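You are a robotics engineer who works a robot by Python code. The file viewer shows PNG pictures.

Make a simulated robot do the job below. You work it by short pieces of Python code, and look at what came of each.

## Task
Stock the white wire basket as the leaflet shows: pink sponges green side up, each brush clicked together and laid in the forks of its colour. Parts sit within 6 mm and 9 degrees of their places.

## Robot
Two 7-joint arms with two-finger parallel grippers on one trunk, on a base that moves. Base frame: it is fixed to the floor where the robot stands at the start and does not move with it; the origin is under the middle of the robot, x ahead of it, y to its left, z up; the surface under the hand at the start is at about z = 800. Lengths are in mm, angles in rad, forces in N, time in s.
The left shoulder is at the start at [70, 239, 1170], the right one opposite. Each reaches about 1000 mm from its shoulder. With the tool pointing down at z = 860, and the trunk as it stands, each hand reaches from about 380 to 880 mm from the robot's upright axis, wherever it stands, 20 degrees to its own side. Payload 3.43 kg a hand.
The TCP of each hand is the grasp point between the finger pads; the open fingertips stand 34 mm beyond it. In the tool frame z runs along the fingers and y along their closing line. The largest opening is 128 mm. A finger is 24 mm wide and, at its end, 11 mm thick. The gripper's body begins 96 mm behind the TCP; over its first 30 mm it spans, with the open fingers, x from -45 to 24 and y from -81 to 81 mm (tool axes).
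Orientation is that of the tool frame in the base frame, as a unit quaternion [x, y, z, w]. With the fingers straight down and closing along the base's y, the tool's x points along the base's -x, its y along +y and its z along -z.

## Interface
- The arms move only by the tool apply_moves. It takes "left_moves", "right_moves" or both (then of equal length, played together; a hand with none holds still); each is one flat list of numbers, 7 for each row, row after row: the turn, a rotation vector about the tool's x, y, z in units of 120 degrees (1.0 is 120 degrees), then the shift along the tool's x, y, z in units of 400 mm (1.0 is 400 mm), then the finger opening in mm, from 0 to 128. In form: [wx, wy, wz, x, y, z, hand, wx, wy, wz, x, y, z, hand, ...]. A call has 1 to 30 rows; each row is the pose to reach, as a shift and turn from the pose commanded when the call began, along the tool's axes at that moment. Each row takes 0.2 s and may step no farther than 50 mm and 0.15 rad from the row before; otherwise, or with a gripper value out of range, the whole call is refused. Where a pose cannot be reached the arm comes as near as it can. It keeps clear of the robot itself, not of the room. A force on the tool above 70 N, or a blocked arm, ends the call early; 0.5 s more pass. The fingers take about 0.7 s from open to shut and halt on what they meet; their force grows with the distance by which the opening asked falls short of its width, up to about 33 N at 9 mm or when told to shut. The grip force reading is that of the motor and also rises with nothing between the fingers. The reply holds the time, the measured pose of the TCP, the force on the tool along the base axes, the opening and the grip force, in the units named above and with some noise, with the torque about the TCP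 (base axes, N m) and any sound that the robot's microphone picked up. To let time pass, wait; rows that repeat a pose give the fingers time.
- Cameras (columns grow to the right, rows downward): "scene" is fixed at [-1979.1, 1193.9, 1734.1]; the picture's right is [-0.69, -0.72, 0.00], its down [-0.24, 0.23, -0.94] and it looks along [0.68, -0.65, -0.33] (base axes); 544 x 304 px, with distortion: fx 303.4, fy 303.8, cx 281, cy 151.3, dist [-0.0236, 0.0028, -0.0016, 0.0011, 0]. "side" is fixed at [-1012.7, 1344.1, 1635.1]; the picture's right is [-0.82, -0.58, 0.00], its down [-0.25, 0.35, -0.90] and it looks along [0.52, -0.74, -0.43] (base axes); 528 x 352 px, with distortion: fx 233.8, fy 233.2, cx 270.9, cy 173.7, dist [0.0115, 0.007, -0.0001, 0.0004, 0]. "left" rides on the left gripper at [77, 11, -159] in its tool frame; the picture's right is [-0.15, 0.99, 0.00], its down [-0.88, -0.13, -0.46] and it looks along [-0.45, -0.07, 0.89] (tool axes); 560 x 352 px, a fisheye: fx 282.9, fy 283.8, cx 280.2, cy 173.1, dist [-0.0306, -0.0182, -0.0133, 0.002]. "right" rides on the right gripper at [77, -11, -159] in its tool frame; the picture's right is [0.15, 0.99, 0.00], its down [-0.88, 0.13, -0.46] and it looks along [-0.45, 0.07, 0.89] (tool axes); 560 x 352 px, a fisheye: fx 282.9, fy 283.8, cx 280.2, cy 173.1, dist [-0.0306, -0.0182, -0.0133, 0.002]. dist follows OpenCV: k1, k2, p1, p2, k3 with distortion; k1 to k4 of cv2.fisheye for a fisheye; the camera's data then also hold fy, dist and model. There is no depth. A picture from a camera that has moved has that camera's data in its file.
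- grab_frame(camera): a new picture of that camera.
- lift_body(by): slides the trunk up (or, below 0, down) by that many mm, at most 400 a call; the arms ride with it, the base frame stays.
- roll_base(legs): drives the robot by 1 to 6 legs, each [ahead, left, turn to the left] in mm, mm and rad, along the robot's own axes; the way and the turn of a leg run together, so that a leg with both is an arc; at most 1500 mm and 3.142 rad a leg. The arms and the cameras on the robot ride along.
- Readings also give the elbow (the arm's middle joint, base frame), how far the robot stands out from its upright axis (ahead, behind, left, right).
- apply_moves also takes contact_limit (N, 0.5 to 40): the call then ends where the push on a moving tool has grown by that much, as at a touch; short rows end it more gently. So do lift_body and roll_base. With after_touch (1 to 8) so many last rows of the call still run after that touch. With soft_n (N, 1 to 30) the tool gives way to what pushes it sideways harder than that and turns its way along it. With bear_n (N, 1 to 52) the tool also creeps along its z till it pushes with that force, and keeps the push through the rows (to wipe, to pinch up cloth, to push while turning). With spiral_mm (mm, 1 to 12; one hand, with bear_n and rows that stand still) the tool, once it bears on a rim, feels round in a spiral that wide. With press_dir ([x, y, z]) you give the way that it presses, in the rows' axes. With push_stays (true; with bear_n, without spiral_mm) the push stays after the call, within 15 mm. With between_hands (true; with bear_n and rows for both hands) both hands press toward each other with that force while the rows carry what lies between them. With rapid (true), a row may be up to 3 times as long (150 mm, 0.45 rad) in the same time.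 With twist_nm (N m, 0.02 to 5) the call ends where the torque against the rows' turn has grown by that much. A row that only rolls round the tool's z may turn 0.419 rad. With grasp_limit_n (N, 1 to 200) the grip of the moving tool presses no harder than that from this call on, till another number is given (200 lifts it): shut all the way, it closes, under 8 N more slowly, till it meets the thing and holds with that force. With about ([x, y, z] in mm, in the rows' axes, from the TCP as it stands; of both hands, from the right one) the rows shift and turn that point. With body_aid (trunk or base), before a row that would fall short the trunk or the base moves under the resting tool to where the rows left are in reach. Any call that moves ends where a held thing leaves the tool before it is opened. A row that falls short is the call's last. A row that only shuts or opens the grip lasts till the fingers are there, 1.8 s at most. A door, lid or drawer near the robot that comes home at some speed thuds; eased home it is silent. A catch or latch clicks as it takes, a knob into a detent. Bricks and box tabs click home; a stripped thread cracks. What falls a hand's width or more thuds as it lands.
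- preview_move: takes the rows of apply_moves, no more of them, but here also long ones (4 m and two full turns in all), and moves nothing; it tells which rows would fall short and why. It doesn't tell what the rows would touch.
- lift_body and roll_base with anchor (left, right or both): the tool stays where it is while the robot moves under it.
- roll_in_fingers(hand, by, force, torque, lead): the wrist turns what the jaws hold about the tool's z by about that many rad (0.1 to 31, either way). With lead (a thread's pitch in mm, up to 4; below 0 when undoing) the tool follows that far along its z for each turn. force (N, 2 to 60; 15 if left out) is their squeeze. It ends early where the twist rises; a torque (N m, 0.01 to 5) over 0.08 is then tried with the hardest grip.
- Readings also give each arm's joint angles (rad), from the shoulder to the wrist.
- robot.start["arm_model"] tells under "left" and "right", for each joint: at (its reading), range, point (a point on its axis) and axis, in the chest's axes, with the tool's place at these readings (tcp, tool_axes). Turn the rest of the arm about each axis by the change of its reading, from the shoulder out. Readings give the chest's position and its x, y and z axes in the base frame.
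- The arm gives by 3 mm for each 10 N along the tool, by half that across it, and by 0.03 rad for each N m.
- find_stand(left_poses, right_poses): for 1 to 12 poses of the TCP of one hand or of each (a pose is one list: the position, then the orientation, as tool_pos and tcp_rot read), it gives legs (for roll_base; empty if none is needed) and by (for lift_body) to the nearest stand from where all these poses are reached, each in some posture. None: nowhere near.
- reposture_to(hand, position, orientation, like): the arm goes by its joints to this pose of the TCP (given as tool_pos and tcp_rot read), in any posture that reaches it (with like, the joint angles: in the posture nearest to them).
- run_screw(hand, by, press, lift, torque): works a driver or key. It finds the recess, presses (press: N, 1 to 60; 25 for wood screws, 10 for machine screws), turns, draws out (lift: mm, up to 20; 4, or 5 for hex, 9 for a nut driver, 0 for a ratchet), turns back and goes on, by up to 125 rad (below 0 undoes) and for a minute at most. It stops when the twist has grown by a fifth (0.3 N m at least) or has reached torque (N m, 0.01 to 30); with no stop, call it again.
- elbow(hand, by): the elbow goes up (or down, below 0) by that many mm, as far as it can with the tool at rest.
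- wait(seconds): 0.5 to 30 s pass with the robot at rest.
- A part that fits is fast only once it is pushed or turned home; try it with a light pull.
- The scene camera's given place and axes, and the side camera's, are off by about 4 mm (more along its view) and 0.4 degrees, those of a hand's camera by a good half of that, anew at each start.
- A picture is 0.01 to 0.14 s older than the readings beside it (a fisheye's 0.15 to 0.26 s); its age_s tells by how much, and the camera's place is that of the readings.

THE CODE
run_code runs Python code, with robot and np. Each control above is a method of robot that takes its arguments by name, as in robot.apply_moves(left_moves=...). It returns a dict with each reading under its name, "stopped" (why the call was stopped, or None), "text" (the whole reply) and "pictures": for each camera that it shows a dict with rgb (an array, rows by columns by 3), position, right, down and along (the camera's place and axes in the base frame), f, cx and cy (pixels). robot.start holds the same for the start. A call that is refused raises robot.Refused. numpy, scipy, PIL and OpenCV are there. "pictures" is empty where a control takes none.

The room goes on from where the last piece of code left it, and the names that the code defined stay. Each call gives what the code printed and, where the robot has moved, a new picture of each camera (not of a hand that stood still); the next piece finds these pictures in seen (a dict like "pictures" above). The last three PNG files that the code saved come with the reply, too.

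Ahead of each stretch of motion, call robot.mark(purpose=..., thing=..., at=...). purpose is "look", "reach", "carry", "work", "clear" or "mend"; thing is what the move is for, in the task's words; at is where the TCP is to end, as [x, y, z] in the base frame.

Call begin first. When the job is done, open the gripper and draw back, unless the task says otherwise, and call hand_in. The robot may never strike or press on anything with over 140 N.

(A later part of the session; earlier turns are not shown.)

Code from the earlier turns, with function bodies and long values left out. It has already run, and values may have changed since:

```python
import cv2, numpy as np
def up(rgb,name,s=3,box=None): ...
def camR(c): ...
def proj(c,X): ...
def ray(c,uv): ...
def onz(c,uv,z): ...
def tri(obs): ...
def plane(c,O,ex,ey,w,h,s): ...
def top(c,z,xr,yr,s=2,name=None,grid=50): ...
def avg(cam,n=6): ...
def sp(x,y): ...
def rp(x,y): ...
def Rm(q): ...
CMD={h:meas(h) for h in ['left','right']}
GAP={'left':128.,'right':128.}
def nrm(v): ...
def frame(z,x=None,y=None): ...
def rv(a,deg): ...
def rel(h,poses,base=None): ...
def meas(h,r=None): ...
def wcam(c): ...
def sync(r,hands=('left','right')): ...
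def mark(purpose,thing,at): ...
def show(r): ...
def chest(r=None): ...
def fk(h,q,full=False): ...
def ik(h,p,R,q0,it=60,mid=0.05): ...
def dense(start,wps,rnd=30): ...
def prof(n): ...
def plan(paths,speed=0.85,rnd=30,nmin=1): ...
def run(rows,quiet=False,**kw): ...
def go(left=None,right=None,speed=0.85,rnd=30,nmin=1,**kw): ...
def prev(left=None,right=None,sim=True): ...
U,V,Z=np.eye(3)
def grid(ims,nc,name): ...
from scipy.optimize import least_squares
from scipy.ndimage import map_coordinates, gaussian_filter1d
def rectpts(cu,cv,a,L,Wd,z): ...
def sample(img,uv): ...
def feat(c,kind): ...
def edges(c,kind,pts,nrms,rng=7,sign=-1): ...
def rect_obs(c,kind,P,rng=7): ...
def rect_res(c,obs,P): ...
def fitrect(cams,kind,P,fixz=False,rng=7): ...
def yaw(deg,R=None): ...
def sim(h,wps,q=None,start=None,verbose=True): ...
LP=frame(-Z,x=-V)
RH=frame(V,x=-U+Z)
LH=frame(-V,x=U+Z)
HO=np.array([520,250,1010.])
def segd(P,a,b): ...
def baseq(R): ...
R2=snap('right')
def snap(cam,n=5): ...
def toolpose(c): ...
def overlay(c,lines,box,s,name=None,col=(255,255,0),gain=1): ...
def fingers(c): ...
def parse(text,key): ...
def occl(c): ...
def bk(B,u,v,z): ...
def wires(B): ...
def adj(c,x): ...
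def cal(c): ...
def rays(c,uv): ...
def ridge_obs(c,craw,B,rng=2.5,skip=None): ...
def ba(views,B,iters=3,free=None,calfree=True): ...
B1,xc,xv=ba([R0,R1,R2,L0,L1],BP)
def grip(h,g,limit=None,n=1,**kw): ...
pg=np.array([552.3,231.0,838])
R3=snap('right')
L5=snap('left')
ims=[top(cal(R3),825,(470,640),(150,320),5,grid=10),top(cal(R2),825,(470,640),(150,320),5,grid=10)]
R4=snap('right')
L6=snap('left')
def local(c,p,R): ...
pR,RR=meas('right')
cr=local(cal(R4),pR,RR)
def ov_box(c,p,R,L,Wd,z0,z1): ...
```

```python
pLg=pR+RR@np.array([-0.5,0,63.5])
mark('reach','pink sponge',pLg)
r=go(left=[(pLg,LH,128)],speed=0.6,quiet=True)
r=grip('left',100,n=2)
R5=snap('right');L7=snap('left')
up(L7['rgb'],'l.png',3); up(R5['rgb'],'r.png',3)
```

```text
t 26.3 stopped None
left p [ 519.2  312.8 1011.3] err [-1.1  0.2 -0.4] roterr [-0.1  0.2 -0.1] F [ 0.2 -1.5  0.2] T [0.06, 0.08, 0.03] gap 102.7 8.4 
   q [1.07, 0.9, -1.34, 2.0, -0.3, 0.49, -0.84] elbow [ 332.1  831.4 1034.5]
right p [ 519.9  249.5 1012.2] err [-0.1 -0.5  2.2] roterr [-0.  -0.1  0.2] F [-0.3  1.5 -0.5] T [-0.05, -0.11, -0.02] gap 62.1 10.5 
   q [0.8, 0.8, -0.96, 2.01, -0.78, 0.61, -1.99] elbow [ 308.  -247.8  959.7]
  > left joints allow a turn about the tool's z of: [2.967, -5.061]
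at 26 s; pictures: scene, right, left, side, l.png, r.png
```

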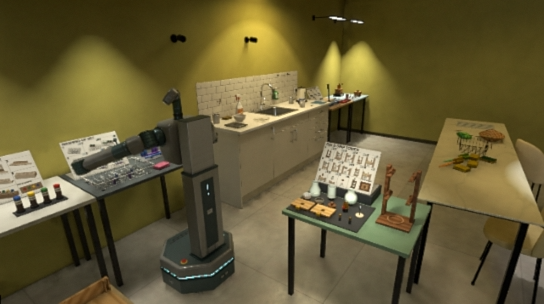

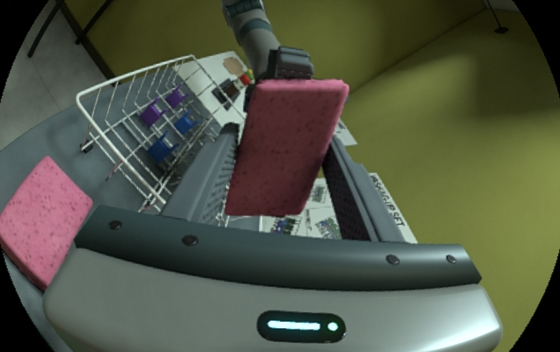

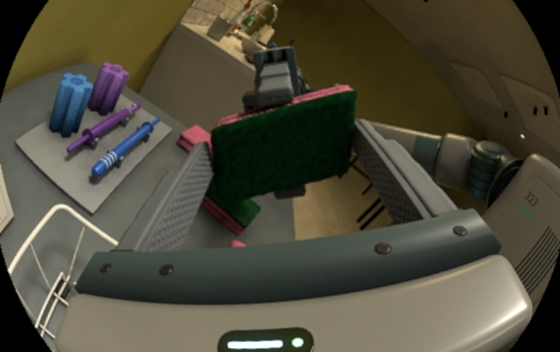

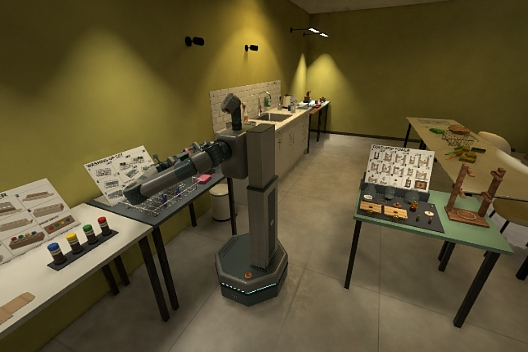

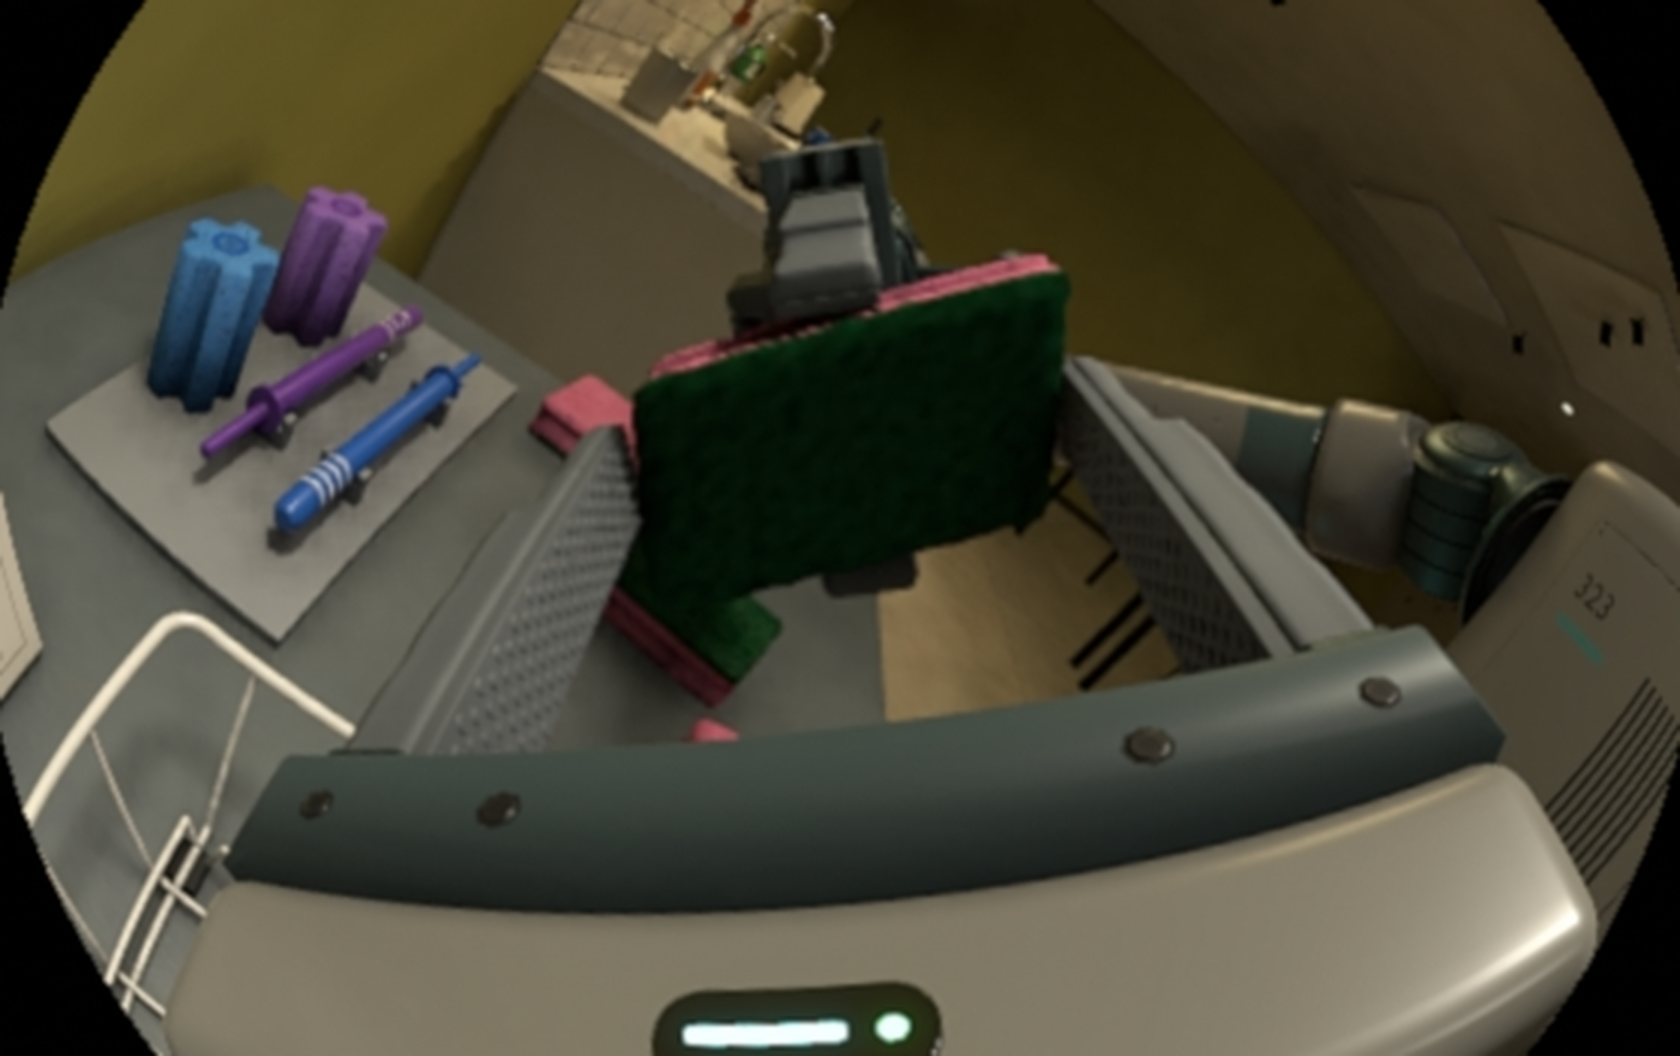

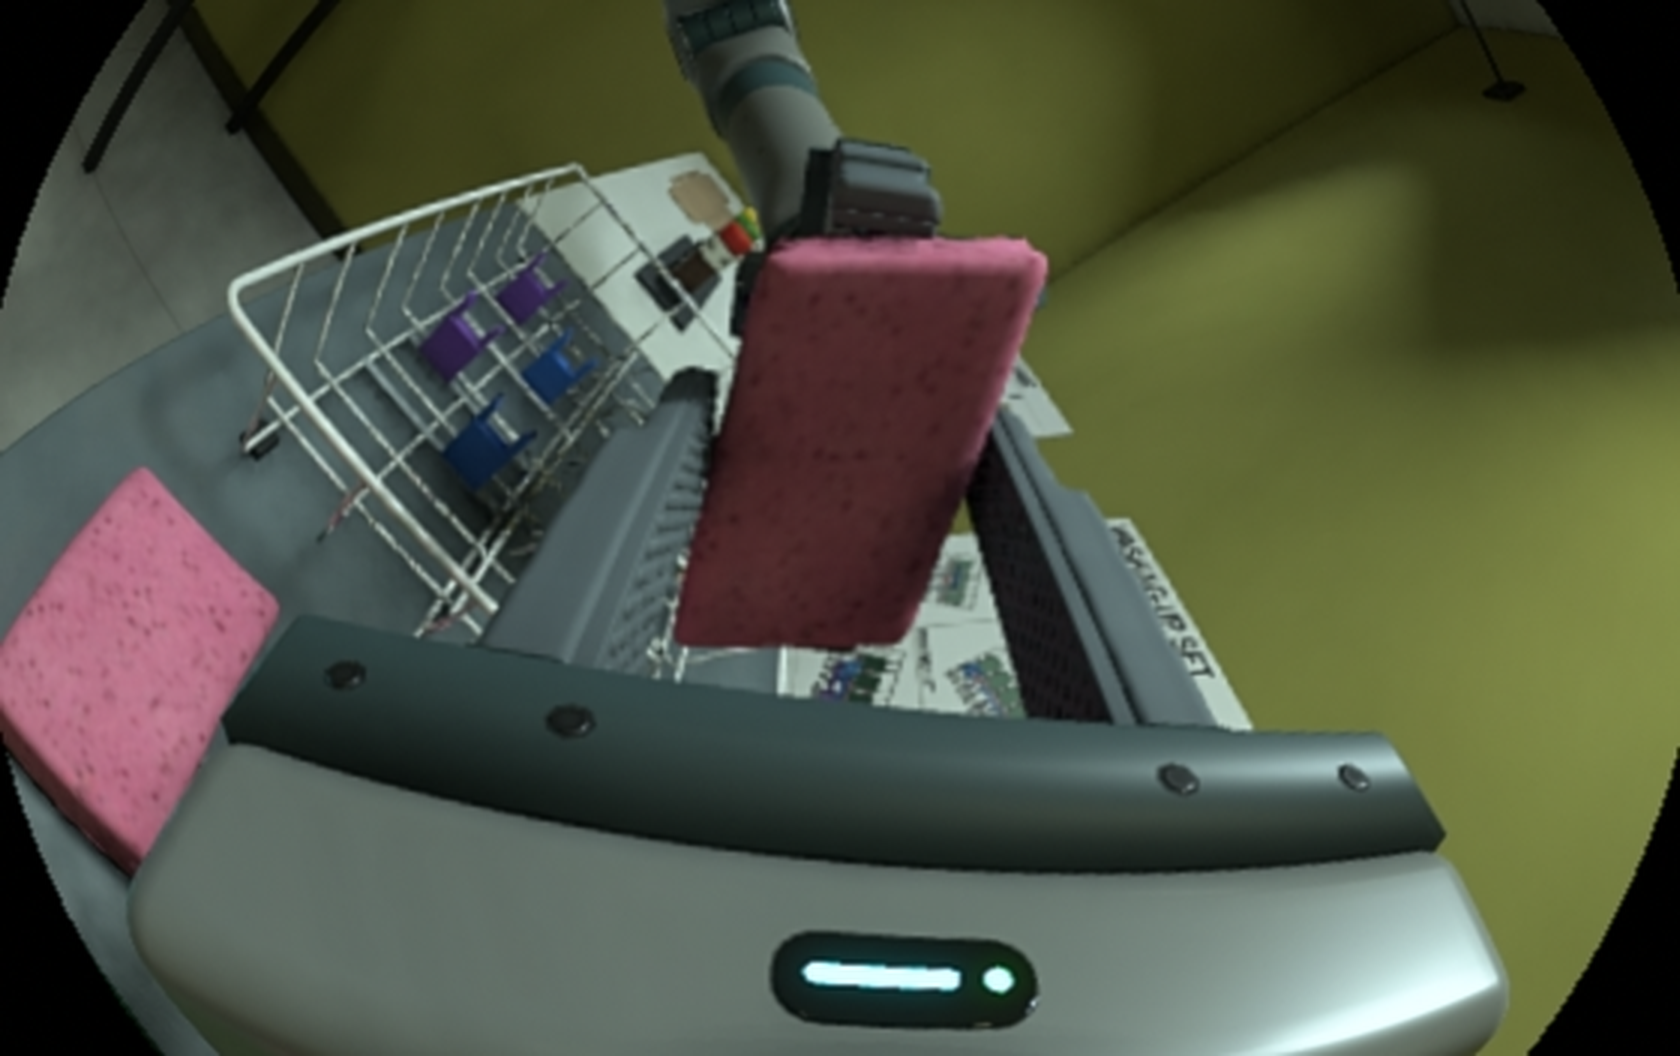

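```python
mark('clear','pink sponge',HO-[0,45,0])
r=run({'right':[(HO,RH,70),(HO,RH,88),(HO,RH,100),(HO-[0,15,0],RH,100),(HO-[0,35,0],RH,100),(HO-[0,45,0],RH,100)]},grasp_limit_n=200)
R6=snap('right');L8=snap('left')
pL,RL=meas('left')
print('green',fitrect([local(cal(L8),pL,RL)],'green',[0,0,90,102,76,21.5],True))
print('pink',fitrect([local(cal(R6),pL,RL)],'pinkc',[0,0,90,104,76,48],True))
up(L8['rgb'],'l.png',3); up(R6['rgb'],'r.png',3)
```

```text
t 28.6 stopped None
left p [ 519.   312.9 1011.2] err [-1.2  0.3 -0.5] roterr [-0.1  0.1 -0.2] F [-0.7 -0.3 -1.4] T [0.0, 0.01, 0.03] gap 100.3 0.5 
   q [1.06, 0.9, -1.34, 2.0, -0.3, 0.5, -0.84] elbow [ 334.4  833.2 1032.4]
right p [ 517.6  204.2 1011.5] err [-2.4 -0.8  1.5] roterr [-0.1 -0.   0.1] F [-0.4 -0.4  0.1] T [0.03, -0.03, -0.03] gap 99.5 0.1 
   q [0.73, 0.87, -0.87, 1.99, -0.7, 0.71, -2.06] elbow [ 281.6 -273.5  965.6]
  > right joints allow a turn about the tool's z of: [6.283, -1.396]
green (array([ 2.4,  0.3, 87.2, 98.4, 74.1, 21.5]), np.float64(0.5164052801650811))
pink (array([  0. ,   1.5,  87.8, 103.3,  75.4,  48. ]), np.float64(0.16843920164075854))
at 29 s; pictures: scene, right, side, l.png, r.png
```

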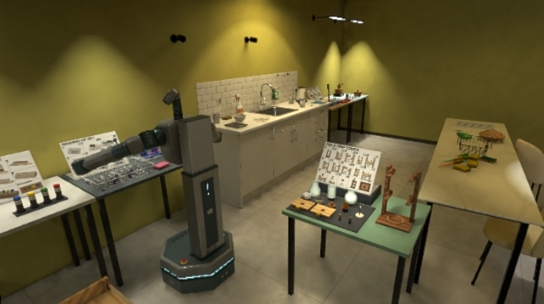

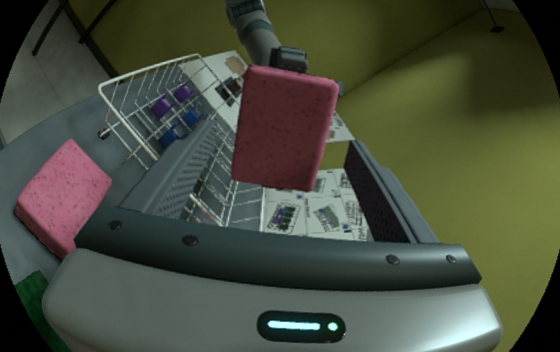

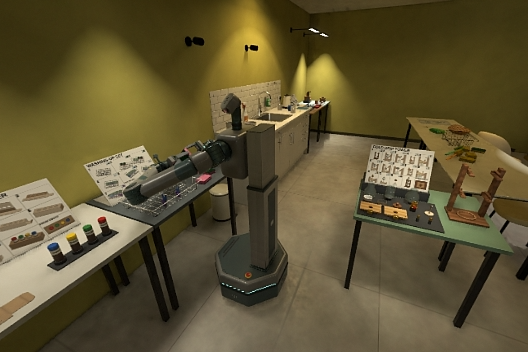

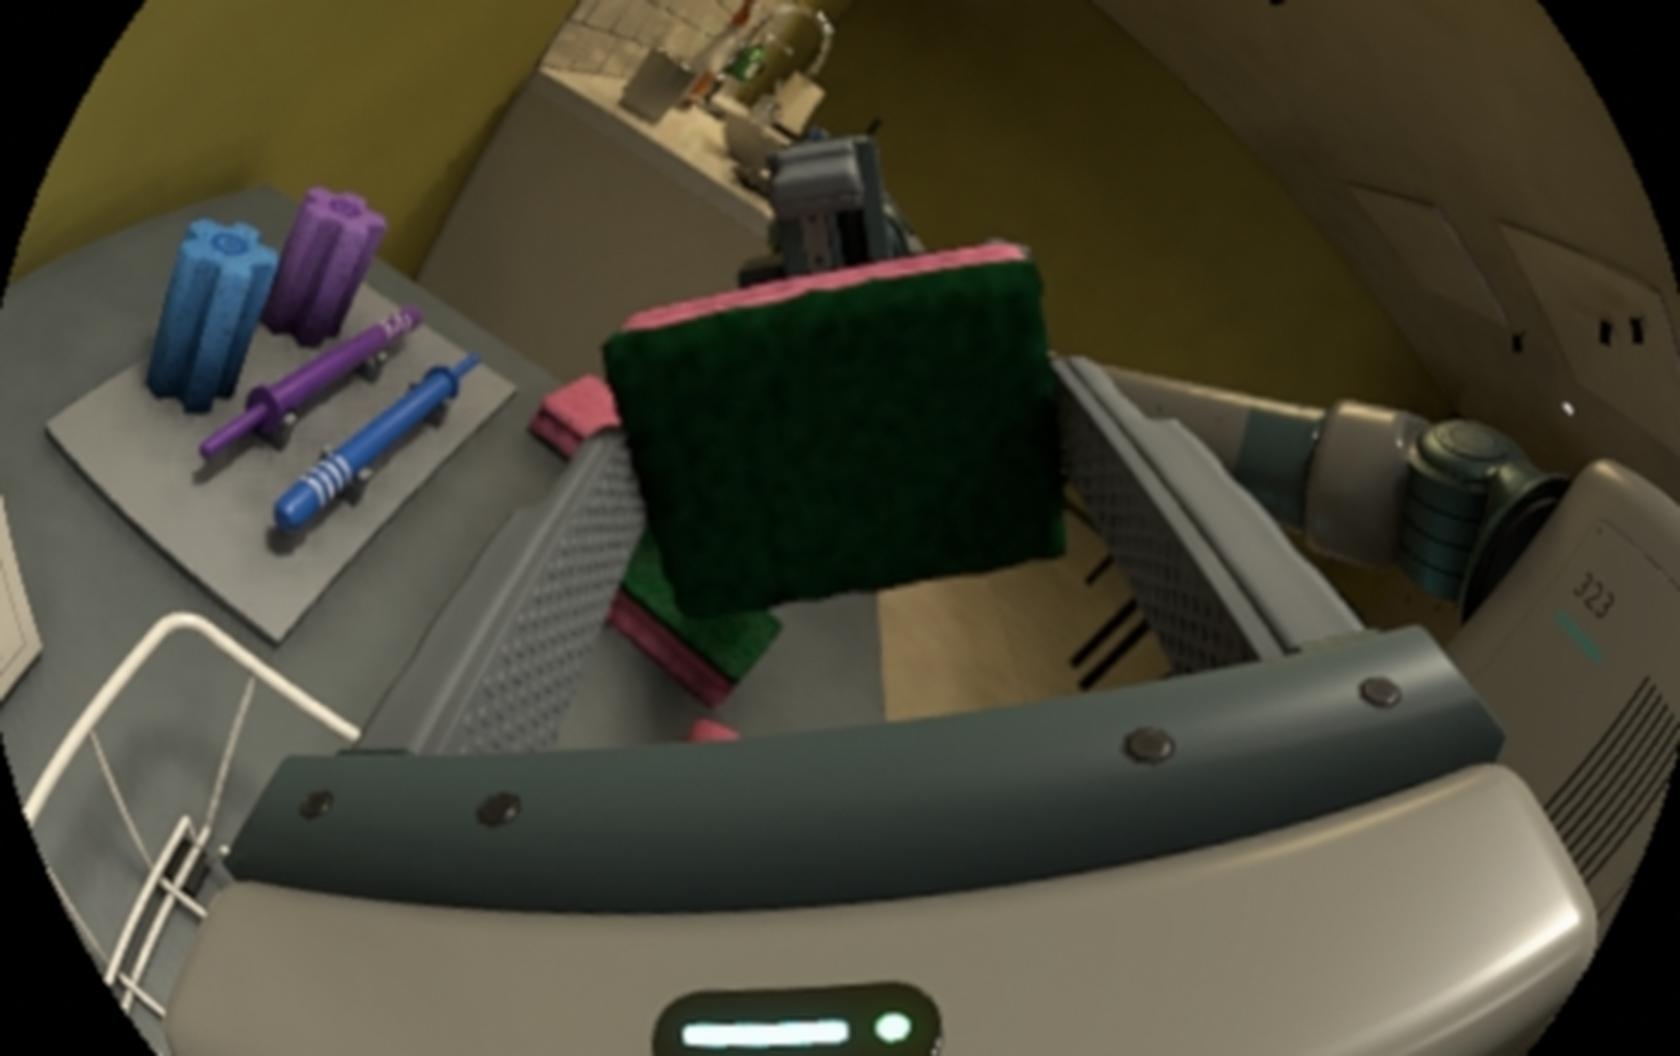

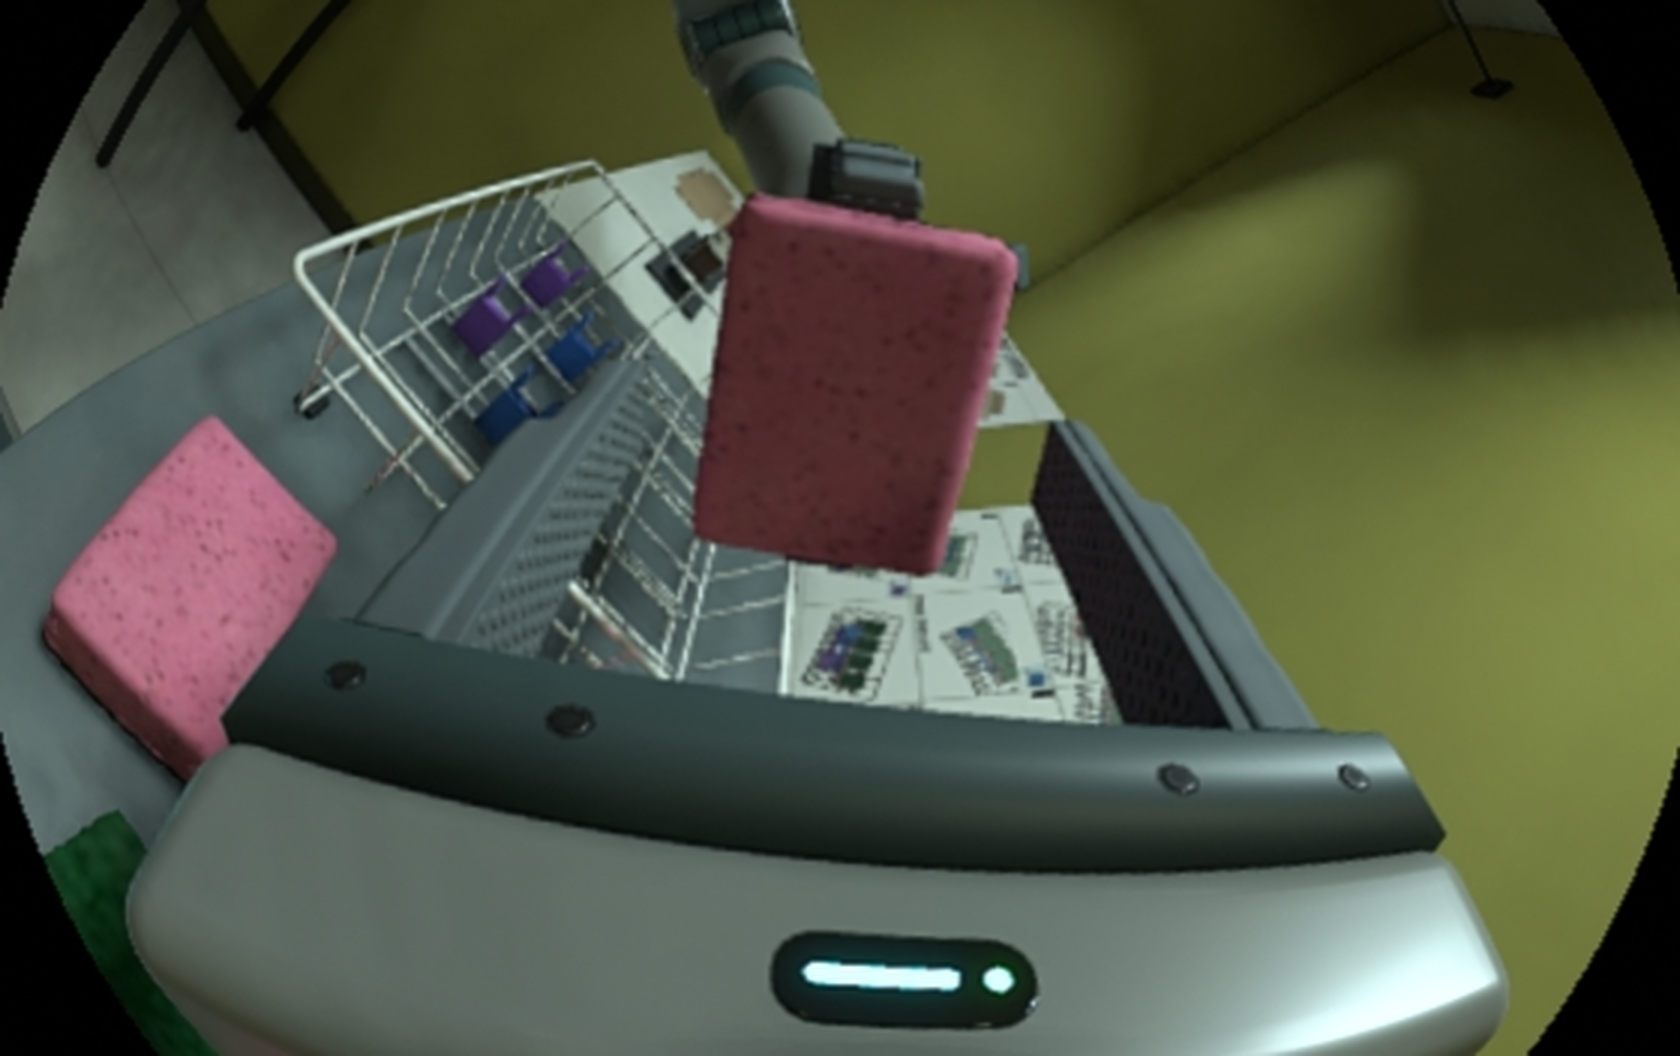

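```python
def swing(a,b,n=4):
    # waypoints from pose a to b: the tool axis takes the short arc, the roll is spread evenly
    (p0,Ra,g0),(p1,Rb,g1)=a,b; p0=np.array(p0,float);p1=np.array(p1,float)
    ax=np.cross(Ra[:,2],Rb[:,2]); an=np.degrees(np.arctan2(np.linalg.norm(ax),Ra[:,2]@Rb[:,2]))
    if an<1e-3: ax=U
    M=(rv(ax,an)@Ra).T@Rb; tw=np.degrees(np.arctan2(M[1,0],M[0,0]))
    return [(p0+(p1-p0)*t,rv(ax,an*t)@Ra@rv(Z,tw*t),g0+(g1-g0)*t) for t in np.arange(1,n+1)/n]
def now(h): return (*CMD[h],GAP[h])
BAY=[bk(B1,60.6,k*B1['pitch'],0) for k in (1.5,.5,-.5,-1.5)]; print(BAY)
RP=yaw(-2.1,LP); pb=BAY[0]+[0,1,0]
wl=swing(now('left'),(pb+[0,-15,965],RP,100))+[(pb+[0,0,935],RP,100),(pb+[0,0,888],RP,100)]
pD=np.array([420.5,224.3,0])
wr=swing(now('right'),(pD+[0,0,950],yaw(-82.8),100))
sim('right',wr); sim('left',wl[-2:]); prev(left=wl,right=wr,sim=False)
mark('carry','pink sponge',pb+[0,0,861])
r=go(left=wl,right=wr,speed=0.75)
R7=snap('right');L9=snap('left')
pL,RL=meas('left')
print('green',fitrect([local(cal(L9),pL,RL)],'green',[0,0,88,100,75,24],True))
overlay(cal(L9),wires(B1),(100,0,460,240),5,'l.png',gain=1.3)
```

```text
[array([563.3, 683.9,   0. ]), array([564. , 587.6,   0. ]), array([564.6, 491.2,   0. ]), array([565.2, 394.8,   0. ])]
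right [495.1 209.8 995. ] [1.14, 0.96, -1.26, 2.13, -1.08, 0.65, -1.41] err 0.0 margin 0.38 maxstep 0.22 elbow [ 321.1 -297.2 1062.1]
right [470.2 214.7 980. ] [1.45, 0.88, -1.49, 2.24, -1.43, 0.85, -0.74] err 0.0 margin 0.27 maxstep 0.25 elbow [ 366.9 -274.  1134.3]
right [445.4 219.5 965. ] [1.63, 0.68, -1.59, 2.28, -1.54, 1.16, -0.25] err 0.0 margin 0.23 maxstep 0.19 elbow [ 424.  -208.3 1187.5]
right [420.5 224.3 950. ] [1.75, 0.41, -1.71, 2.25, -1.49, 1.42, 0.12] err 0.0 margin 0.23 maxstep 0.14 elbow [ 470.7 -106.6 1234.4]
left [563.3 684.9 935. ] [1.71, 1.11, -1.76, 1.84, -1.52, 1.5, -0.88] err 0.0 margin 0.51 maxstep 0.13 elbow [ 290.7  883.6 1194.7]
left [563.3 684.9 888. ] [1.64, 1.11, -1.78, 1.84, -1.58, 1.41, -0.88] err 0.0 margin 0.59 maxstep 0.08 elbow [ 294.   882.4 1177. ]
18 rows: every row is in reach
t 33.2 stopped None
left p [562.5 685.3 888.8] err [-0.9  0.4  0.8] roterr [ 0.   0.  -0.2] F [-0.5 -0.4 -0.4] T [0.02, -0.0, 0.02] gap 100.3 1.3 
   q [1.76, 1.09, -1.94, 1.85, -1.55, 1.35, -0.86] elbow [ 295.7  883.1 1199.9]
right p [418.3 223.7 950.6] err [-2.2 -0.6  0.6] roterr [ 0.2 -0.1 -0.2] F [ 0.2  0.8 -0.4] T [-0.01, -0.02, 0.02] gap 99.5 0.1 
   q [1.74, 0.43, -1.69, 2.27, -1.5, 1.43, 0.14] elbow [ 469.3 -109.3 1232.7]
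  > left joints allow a turn about the tool's z of: [2.094, -3.84]
  > right joints allow a turn about the tool's z of: [2.793, -3.142]
green (array([ 2.5,  0. , 87.6, 99.3, 76. , 24. ]), np.float64(0.173321905572557))
at 33 s; pictures: scene, right, left, side, l.png
```

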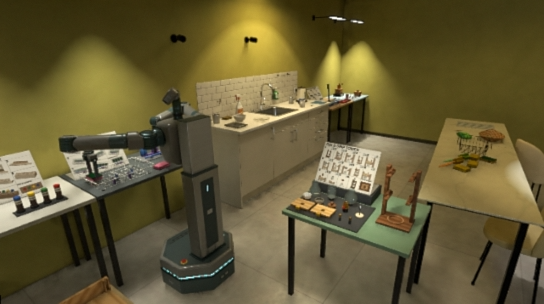

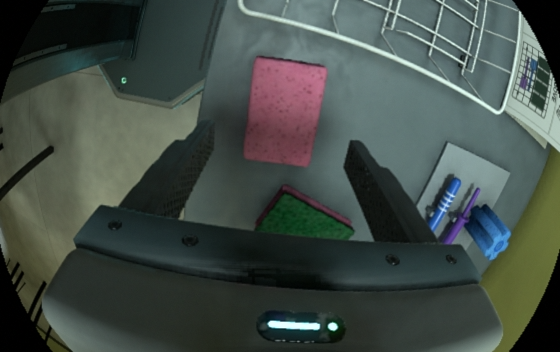

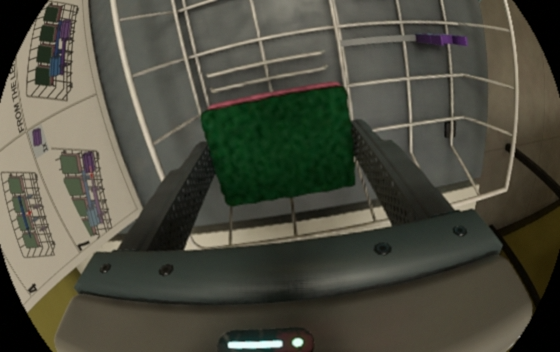

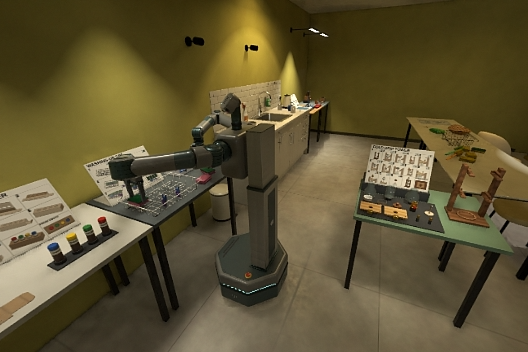

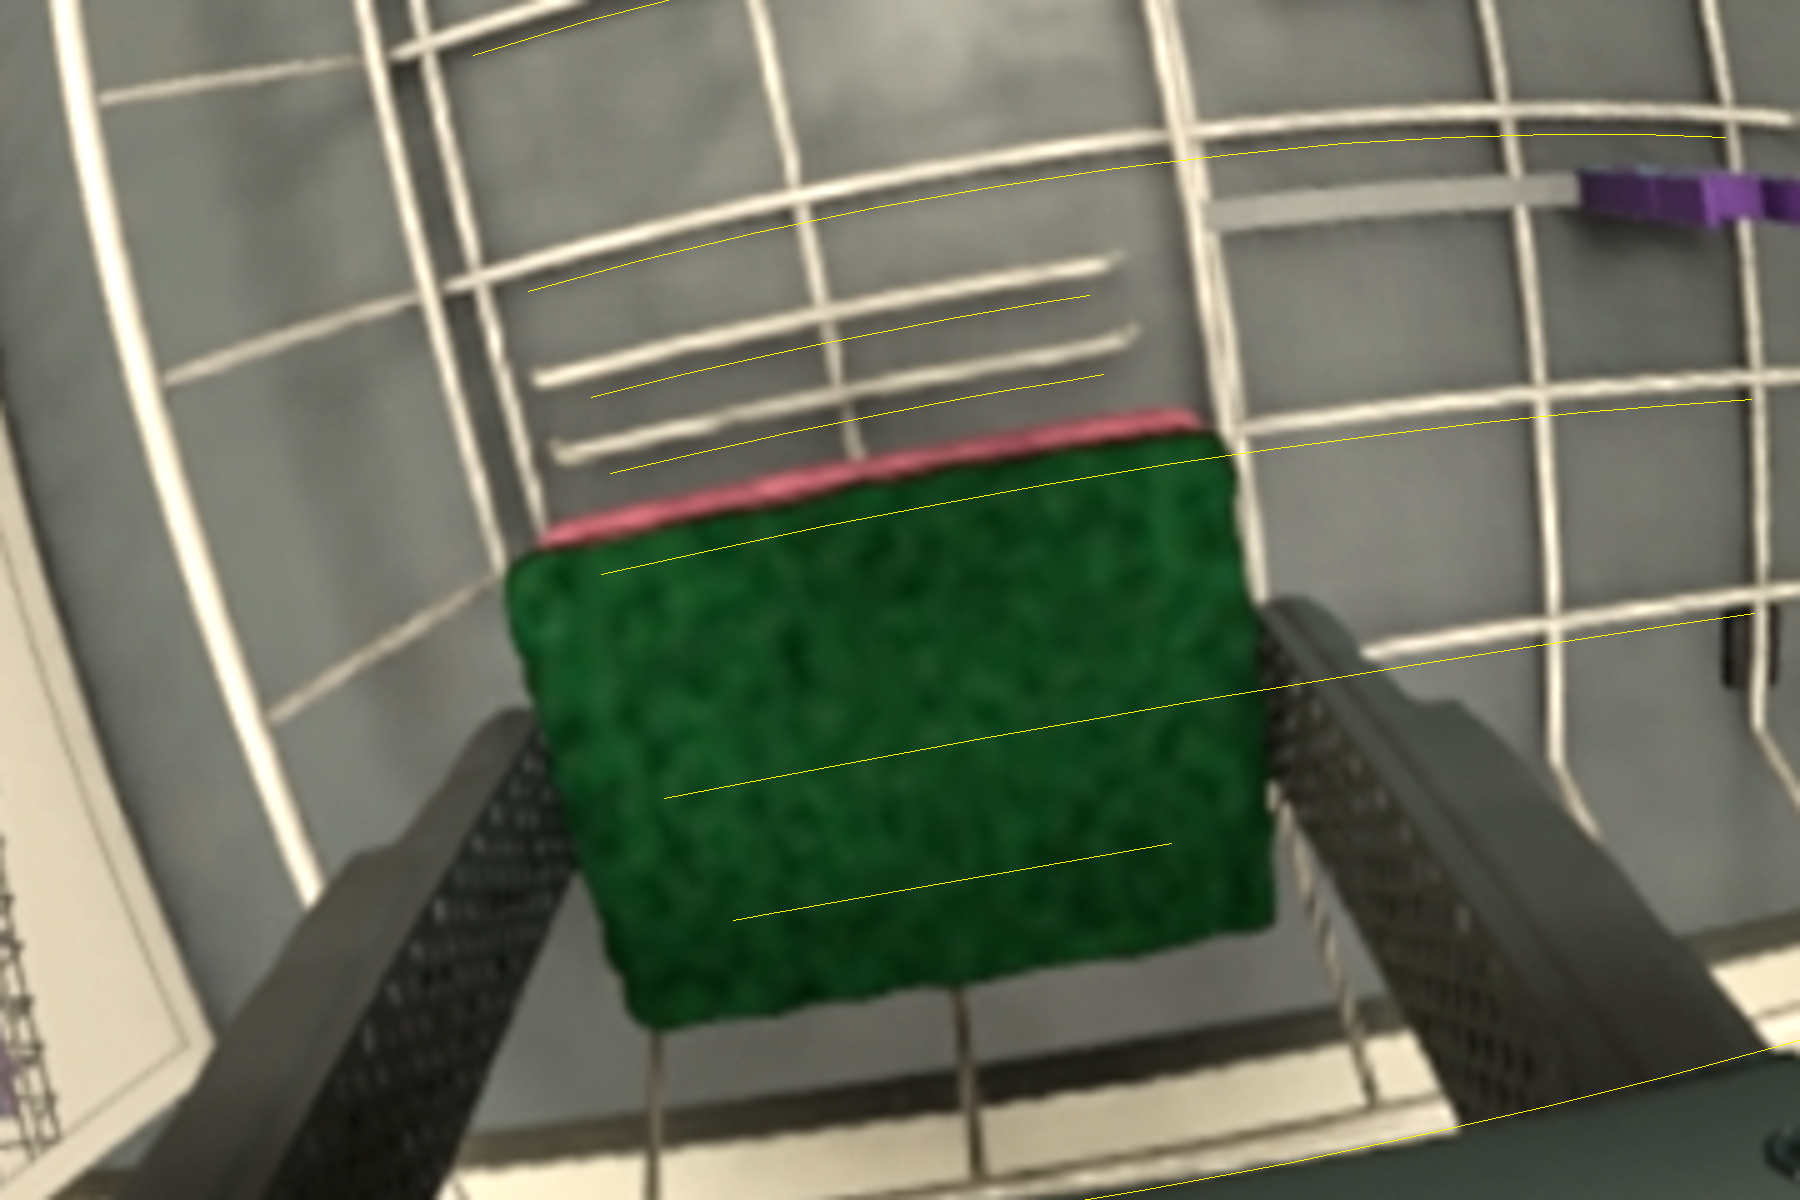

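```python
def colmask(c):
    f=c['rgb'].astype(float); mx=f.max(2); mn=f.min(2)
    g=(f[...,1]>1.35*f[...,0])&(f[...,1]>1.25*f[...,2]); pk=(f[...,0]>1.35*f[...,1]); bl=(f[...,2]>1.3*f[...,1])|(f[...,2]>1.5*f[...,0])
    return cv2.morphologyEx((g|pk|bl).astype(np.uint8),cv2.MORPH_OPEN,np.ones((3,3)))
def shift(c,d):
    o=dict(c); o['position']=c['position']+np.array(d,float); return o
def register(c,B,rng=7):
    # coarse search of the camera's place on the wires, then 6-dof refinement
    c1=cal(c); m=(occl(c)|colmask(c))>0; L=feat(c,'lum'); rid=L-cv2.GaussianBlur(L,(0,0),3); rid=np.clip(rid,-15,40); rid[m]=0
    X=np.concatenate([np.linspace(a,b,int(np.linalg.norm(b-a)/4)) for a,b in wires(B)[:23]]); best=(-1e9,)
    for du in np.arange(-rng,rng+.1,1):
        for dv in np.arange(-rng,rng+.1,1):
            uv=proj(shift(c1,[du,dv,0]),X); ok=(uv[:,0]>0)&(uv[:,0]<559)&(uv[:,1]>0)&(uv[:,1]<351)
            s=map_coordinates(rid,[uv[ok,1],uv[ok,0]],order=1).sum()
            if s>best[0]: best=(s,du,dv)
    x=np.r_[camR(c1).T@[best[1],best[2],0],0,0,0]; Wl=np.array(wires(B))
    for it in range(3):
        idx,rr=ridge_obs(adj(c1,x),c,B,2.5,colmask(c))
        def f(x):
            cc=adj(c1,x); n=np.cross(Wl[idx,0]-cc['position'],Wl[idx,1]-cc['position']); n/=np.linalg.norm(n,axis=1)[:,None]
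            return np.r_[((rr@camR(cc).T)*n).sum(1)*283/0.5,x/[3,3,3,.3,.3,.3]]
        s=least_squares(f,x,loss='soft_l1'); x=s.x
    o=adj(c1,x); print('n',len(idx),'coarse',best[1:],'shift',o['position']-c1['position'],'rot',np.round(x[3:],2).tolist(),'med',np.median(abs(s.fun)).round(2))
    o['x']=x
    return o
c=register(L9,B1)
print('tool by camera',toolpose(L9)[0],'reading',pL)
print('green in world',fitrect([c],'green',[563,684,0,99,76,pL[2]-24],True))
overlay(c,wires(B1)+fingers(L9),(60,0,540,260),4,'l.png',gain=1.3)
c7=register(R7,B1); print('tool by camera',toolpose(R7)[0],'reading',meas('right')[0])
print(fitrect([cal(R7)],'pinkc',[420,224,-83,111,74,825],True))
```

```text
n 124 coarse (np.float64(-1.0), np.float64(5.0)) shift [-2.3  4.8 -0.4] rot [-0.05, -0.32, -0.16] med 0.28
tool by camera [563.6 684.7 888.1] reading [562.5 685.3 888.8]
green in world (array([561.3, 687.4,   0.1,  99.3,  75.9, 864.8]), np.float64(0.19817562814787237))
n 79 coarse (np.float64(-1.0), np.float64(-1.0)) shift [-0.9 -1.8 -1. ] rot [0.13, 0.17, -0.0] med 0.2
tool by camera [419.3 223.4 952.2] reading [418.3 223.7 950.6]
(array([422. , 224.9, -83.1, 113.8,  75.3, 825. ]), np.float64(0.12646925590395597))
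at 33 s; pictures: l.png
```

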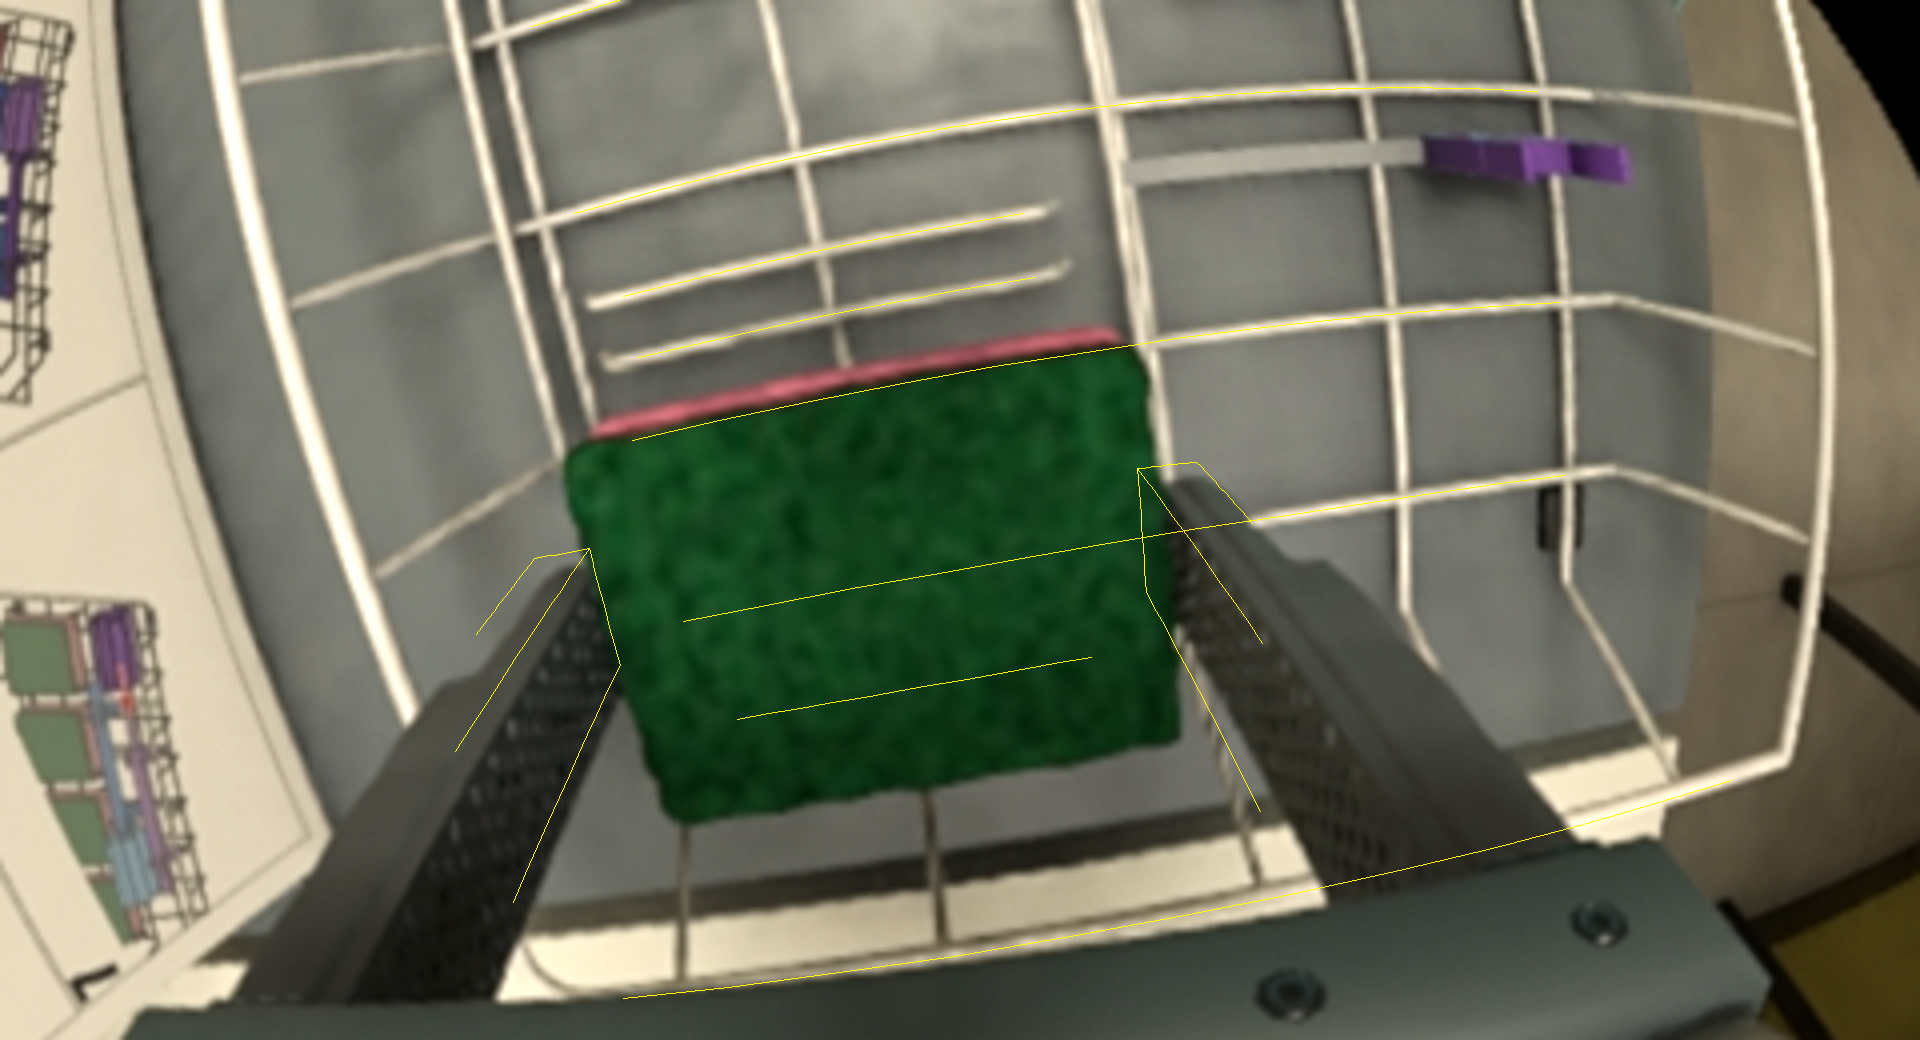

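```python
p0=CMD['left'][0].copy(); RP2=yaw(0.3,RP)
p1=p0+[2,-3.8,0]; p1[2]=860.8
mark('carry','pink sponge',p1)
r=run({'left':[(np.r_[p1[:2],882],RP2,100),(np.r_[p1[:2],873],RP2,100),(np.r_[p1[:2],865],RP2,100),(p1,RP2,100)]})
L10=snap('left')
c=register(L10,B1); pL,RL=meas('left')
print('green in world',fitrect([c],'green',[563,684,0,99,76,pL[2]-24],True))
overlay(c,wires(B1),(100,0,460,240),5,'l.png',gain=1.5)
```

```text
t 34.3 stopped None
left p [566.5 681.7 863.9] err [1.2 0.6 3.1] roterr [0.  0.2 0.2] F [0.9 2.7 2.9] T [0.07, 0.09, -0.02] gap 101.1 3.4 
   q [1.71, 1.07, -1.95, 1.84, -1.58, 1.31, -0.84] elbow [ 303.9  879.  1191.6]
right p [418.3 224.1 951. ] err [-2.2 -0.2  1. ] roterr [ 0.3 -0.  -0.2] F [0.2 0.1 1.2] T [0.03, 0.0, 0.01] gap 99.5 0.1 
   q [1.74, 0.43, -1.69, 2.27, -1.5, 1.43, 0.14] elbow [ 470.2 -108.8 1231.9]
  > left joints allow a turn about the tool's z of: [2.094, -3.84]
n 118 coarse (np.float64(-2.0), np.float64(5.0)) shift [-3.1  4.7  2.6] rot [0.04, -0.36, -0.12] med 0.36
green in world (array([563.6, 685.6,   0.6, 102.7,  76.9, 839.9]), np.float64(0.2076365794749364))
at 34 s; pictures: scene, left, side, l.png
```

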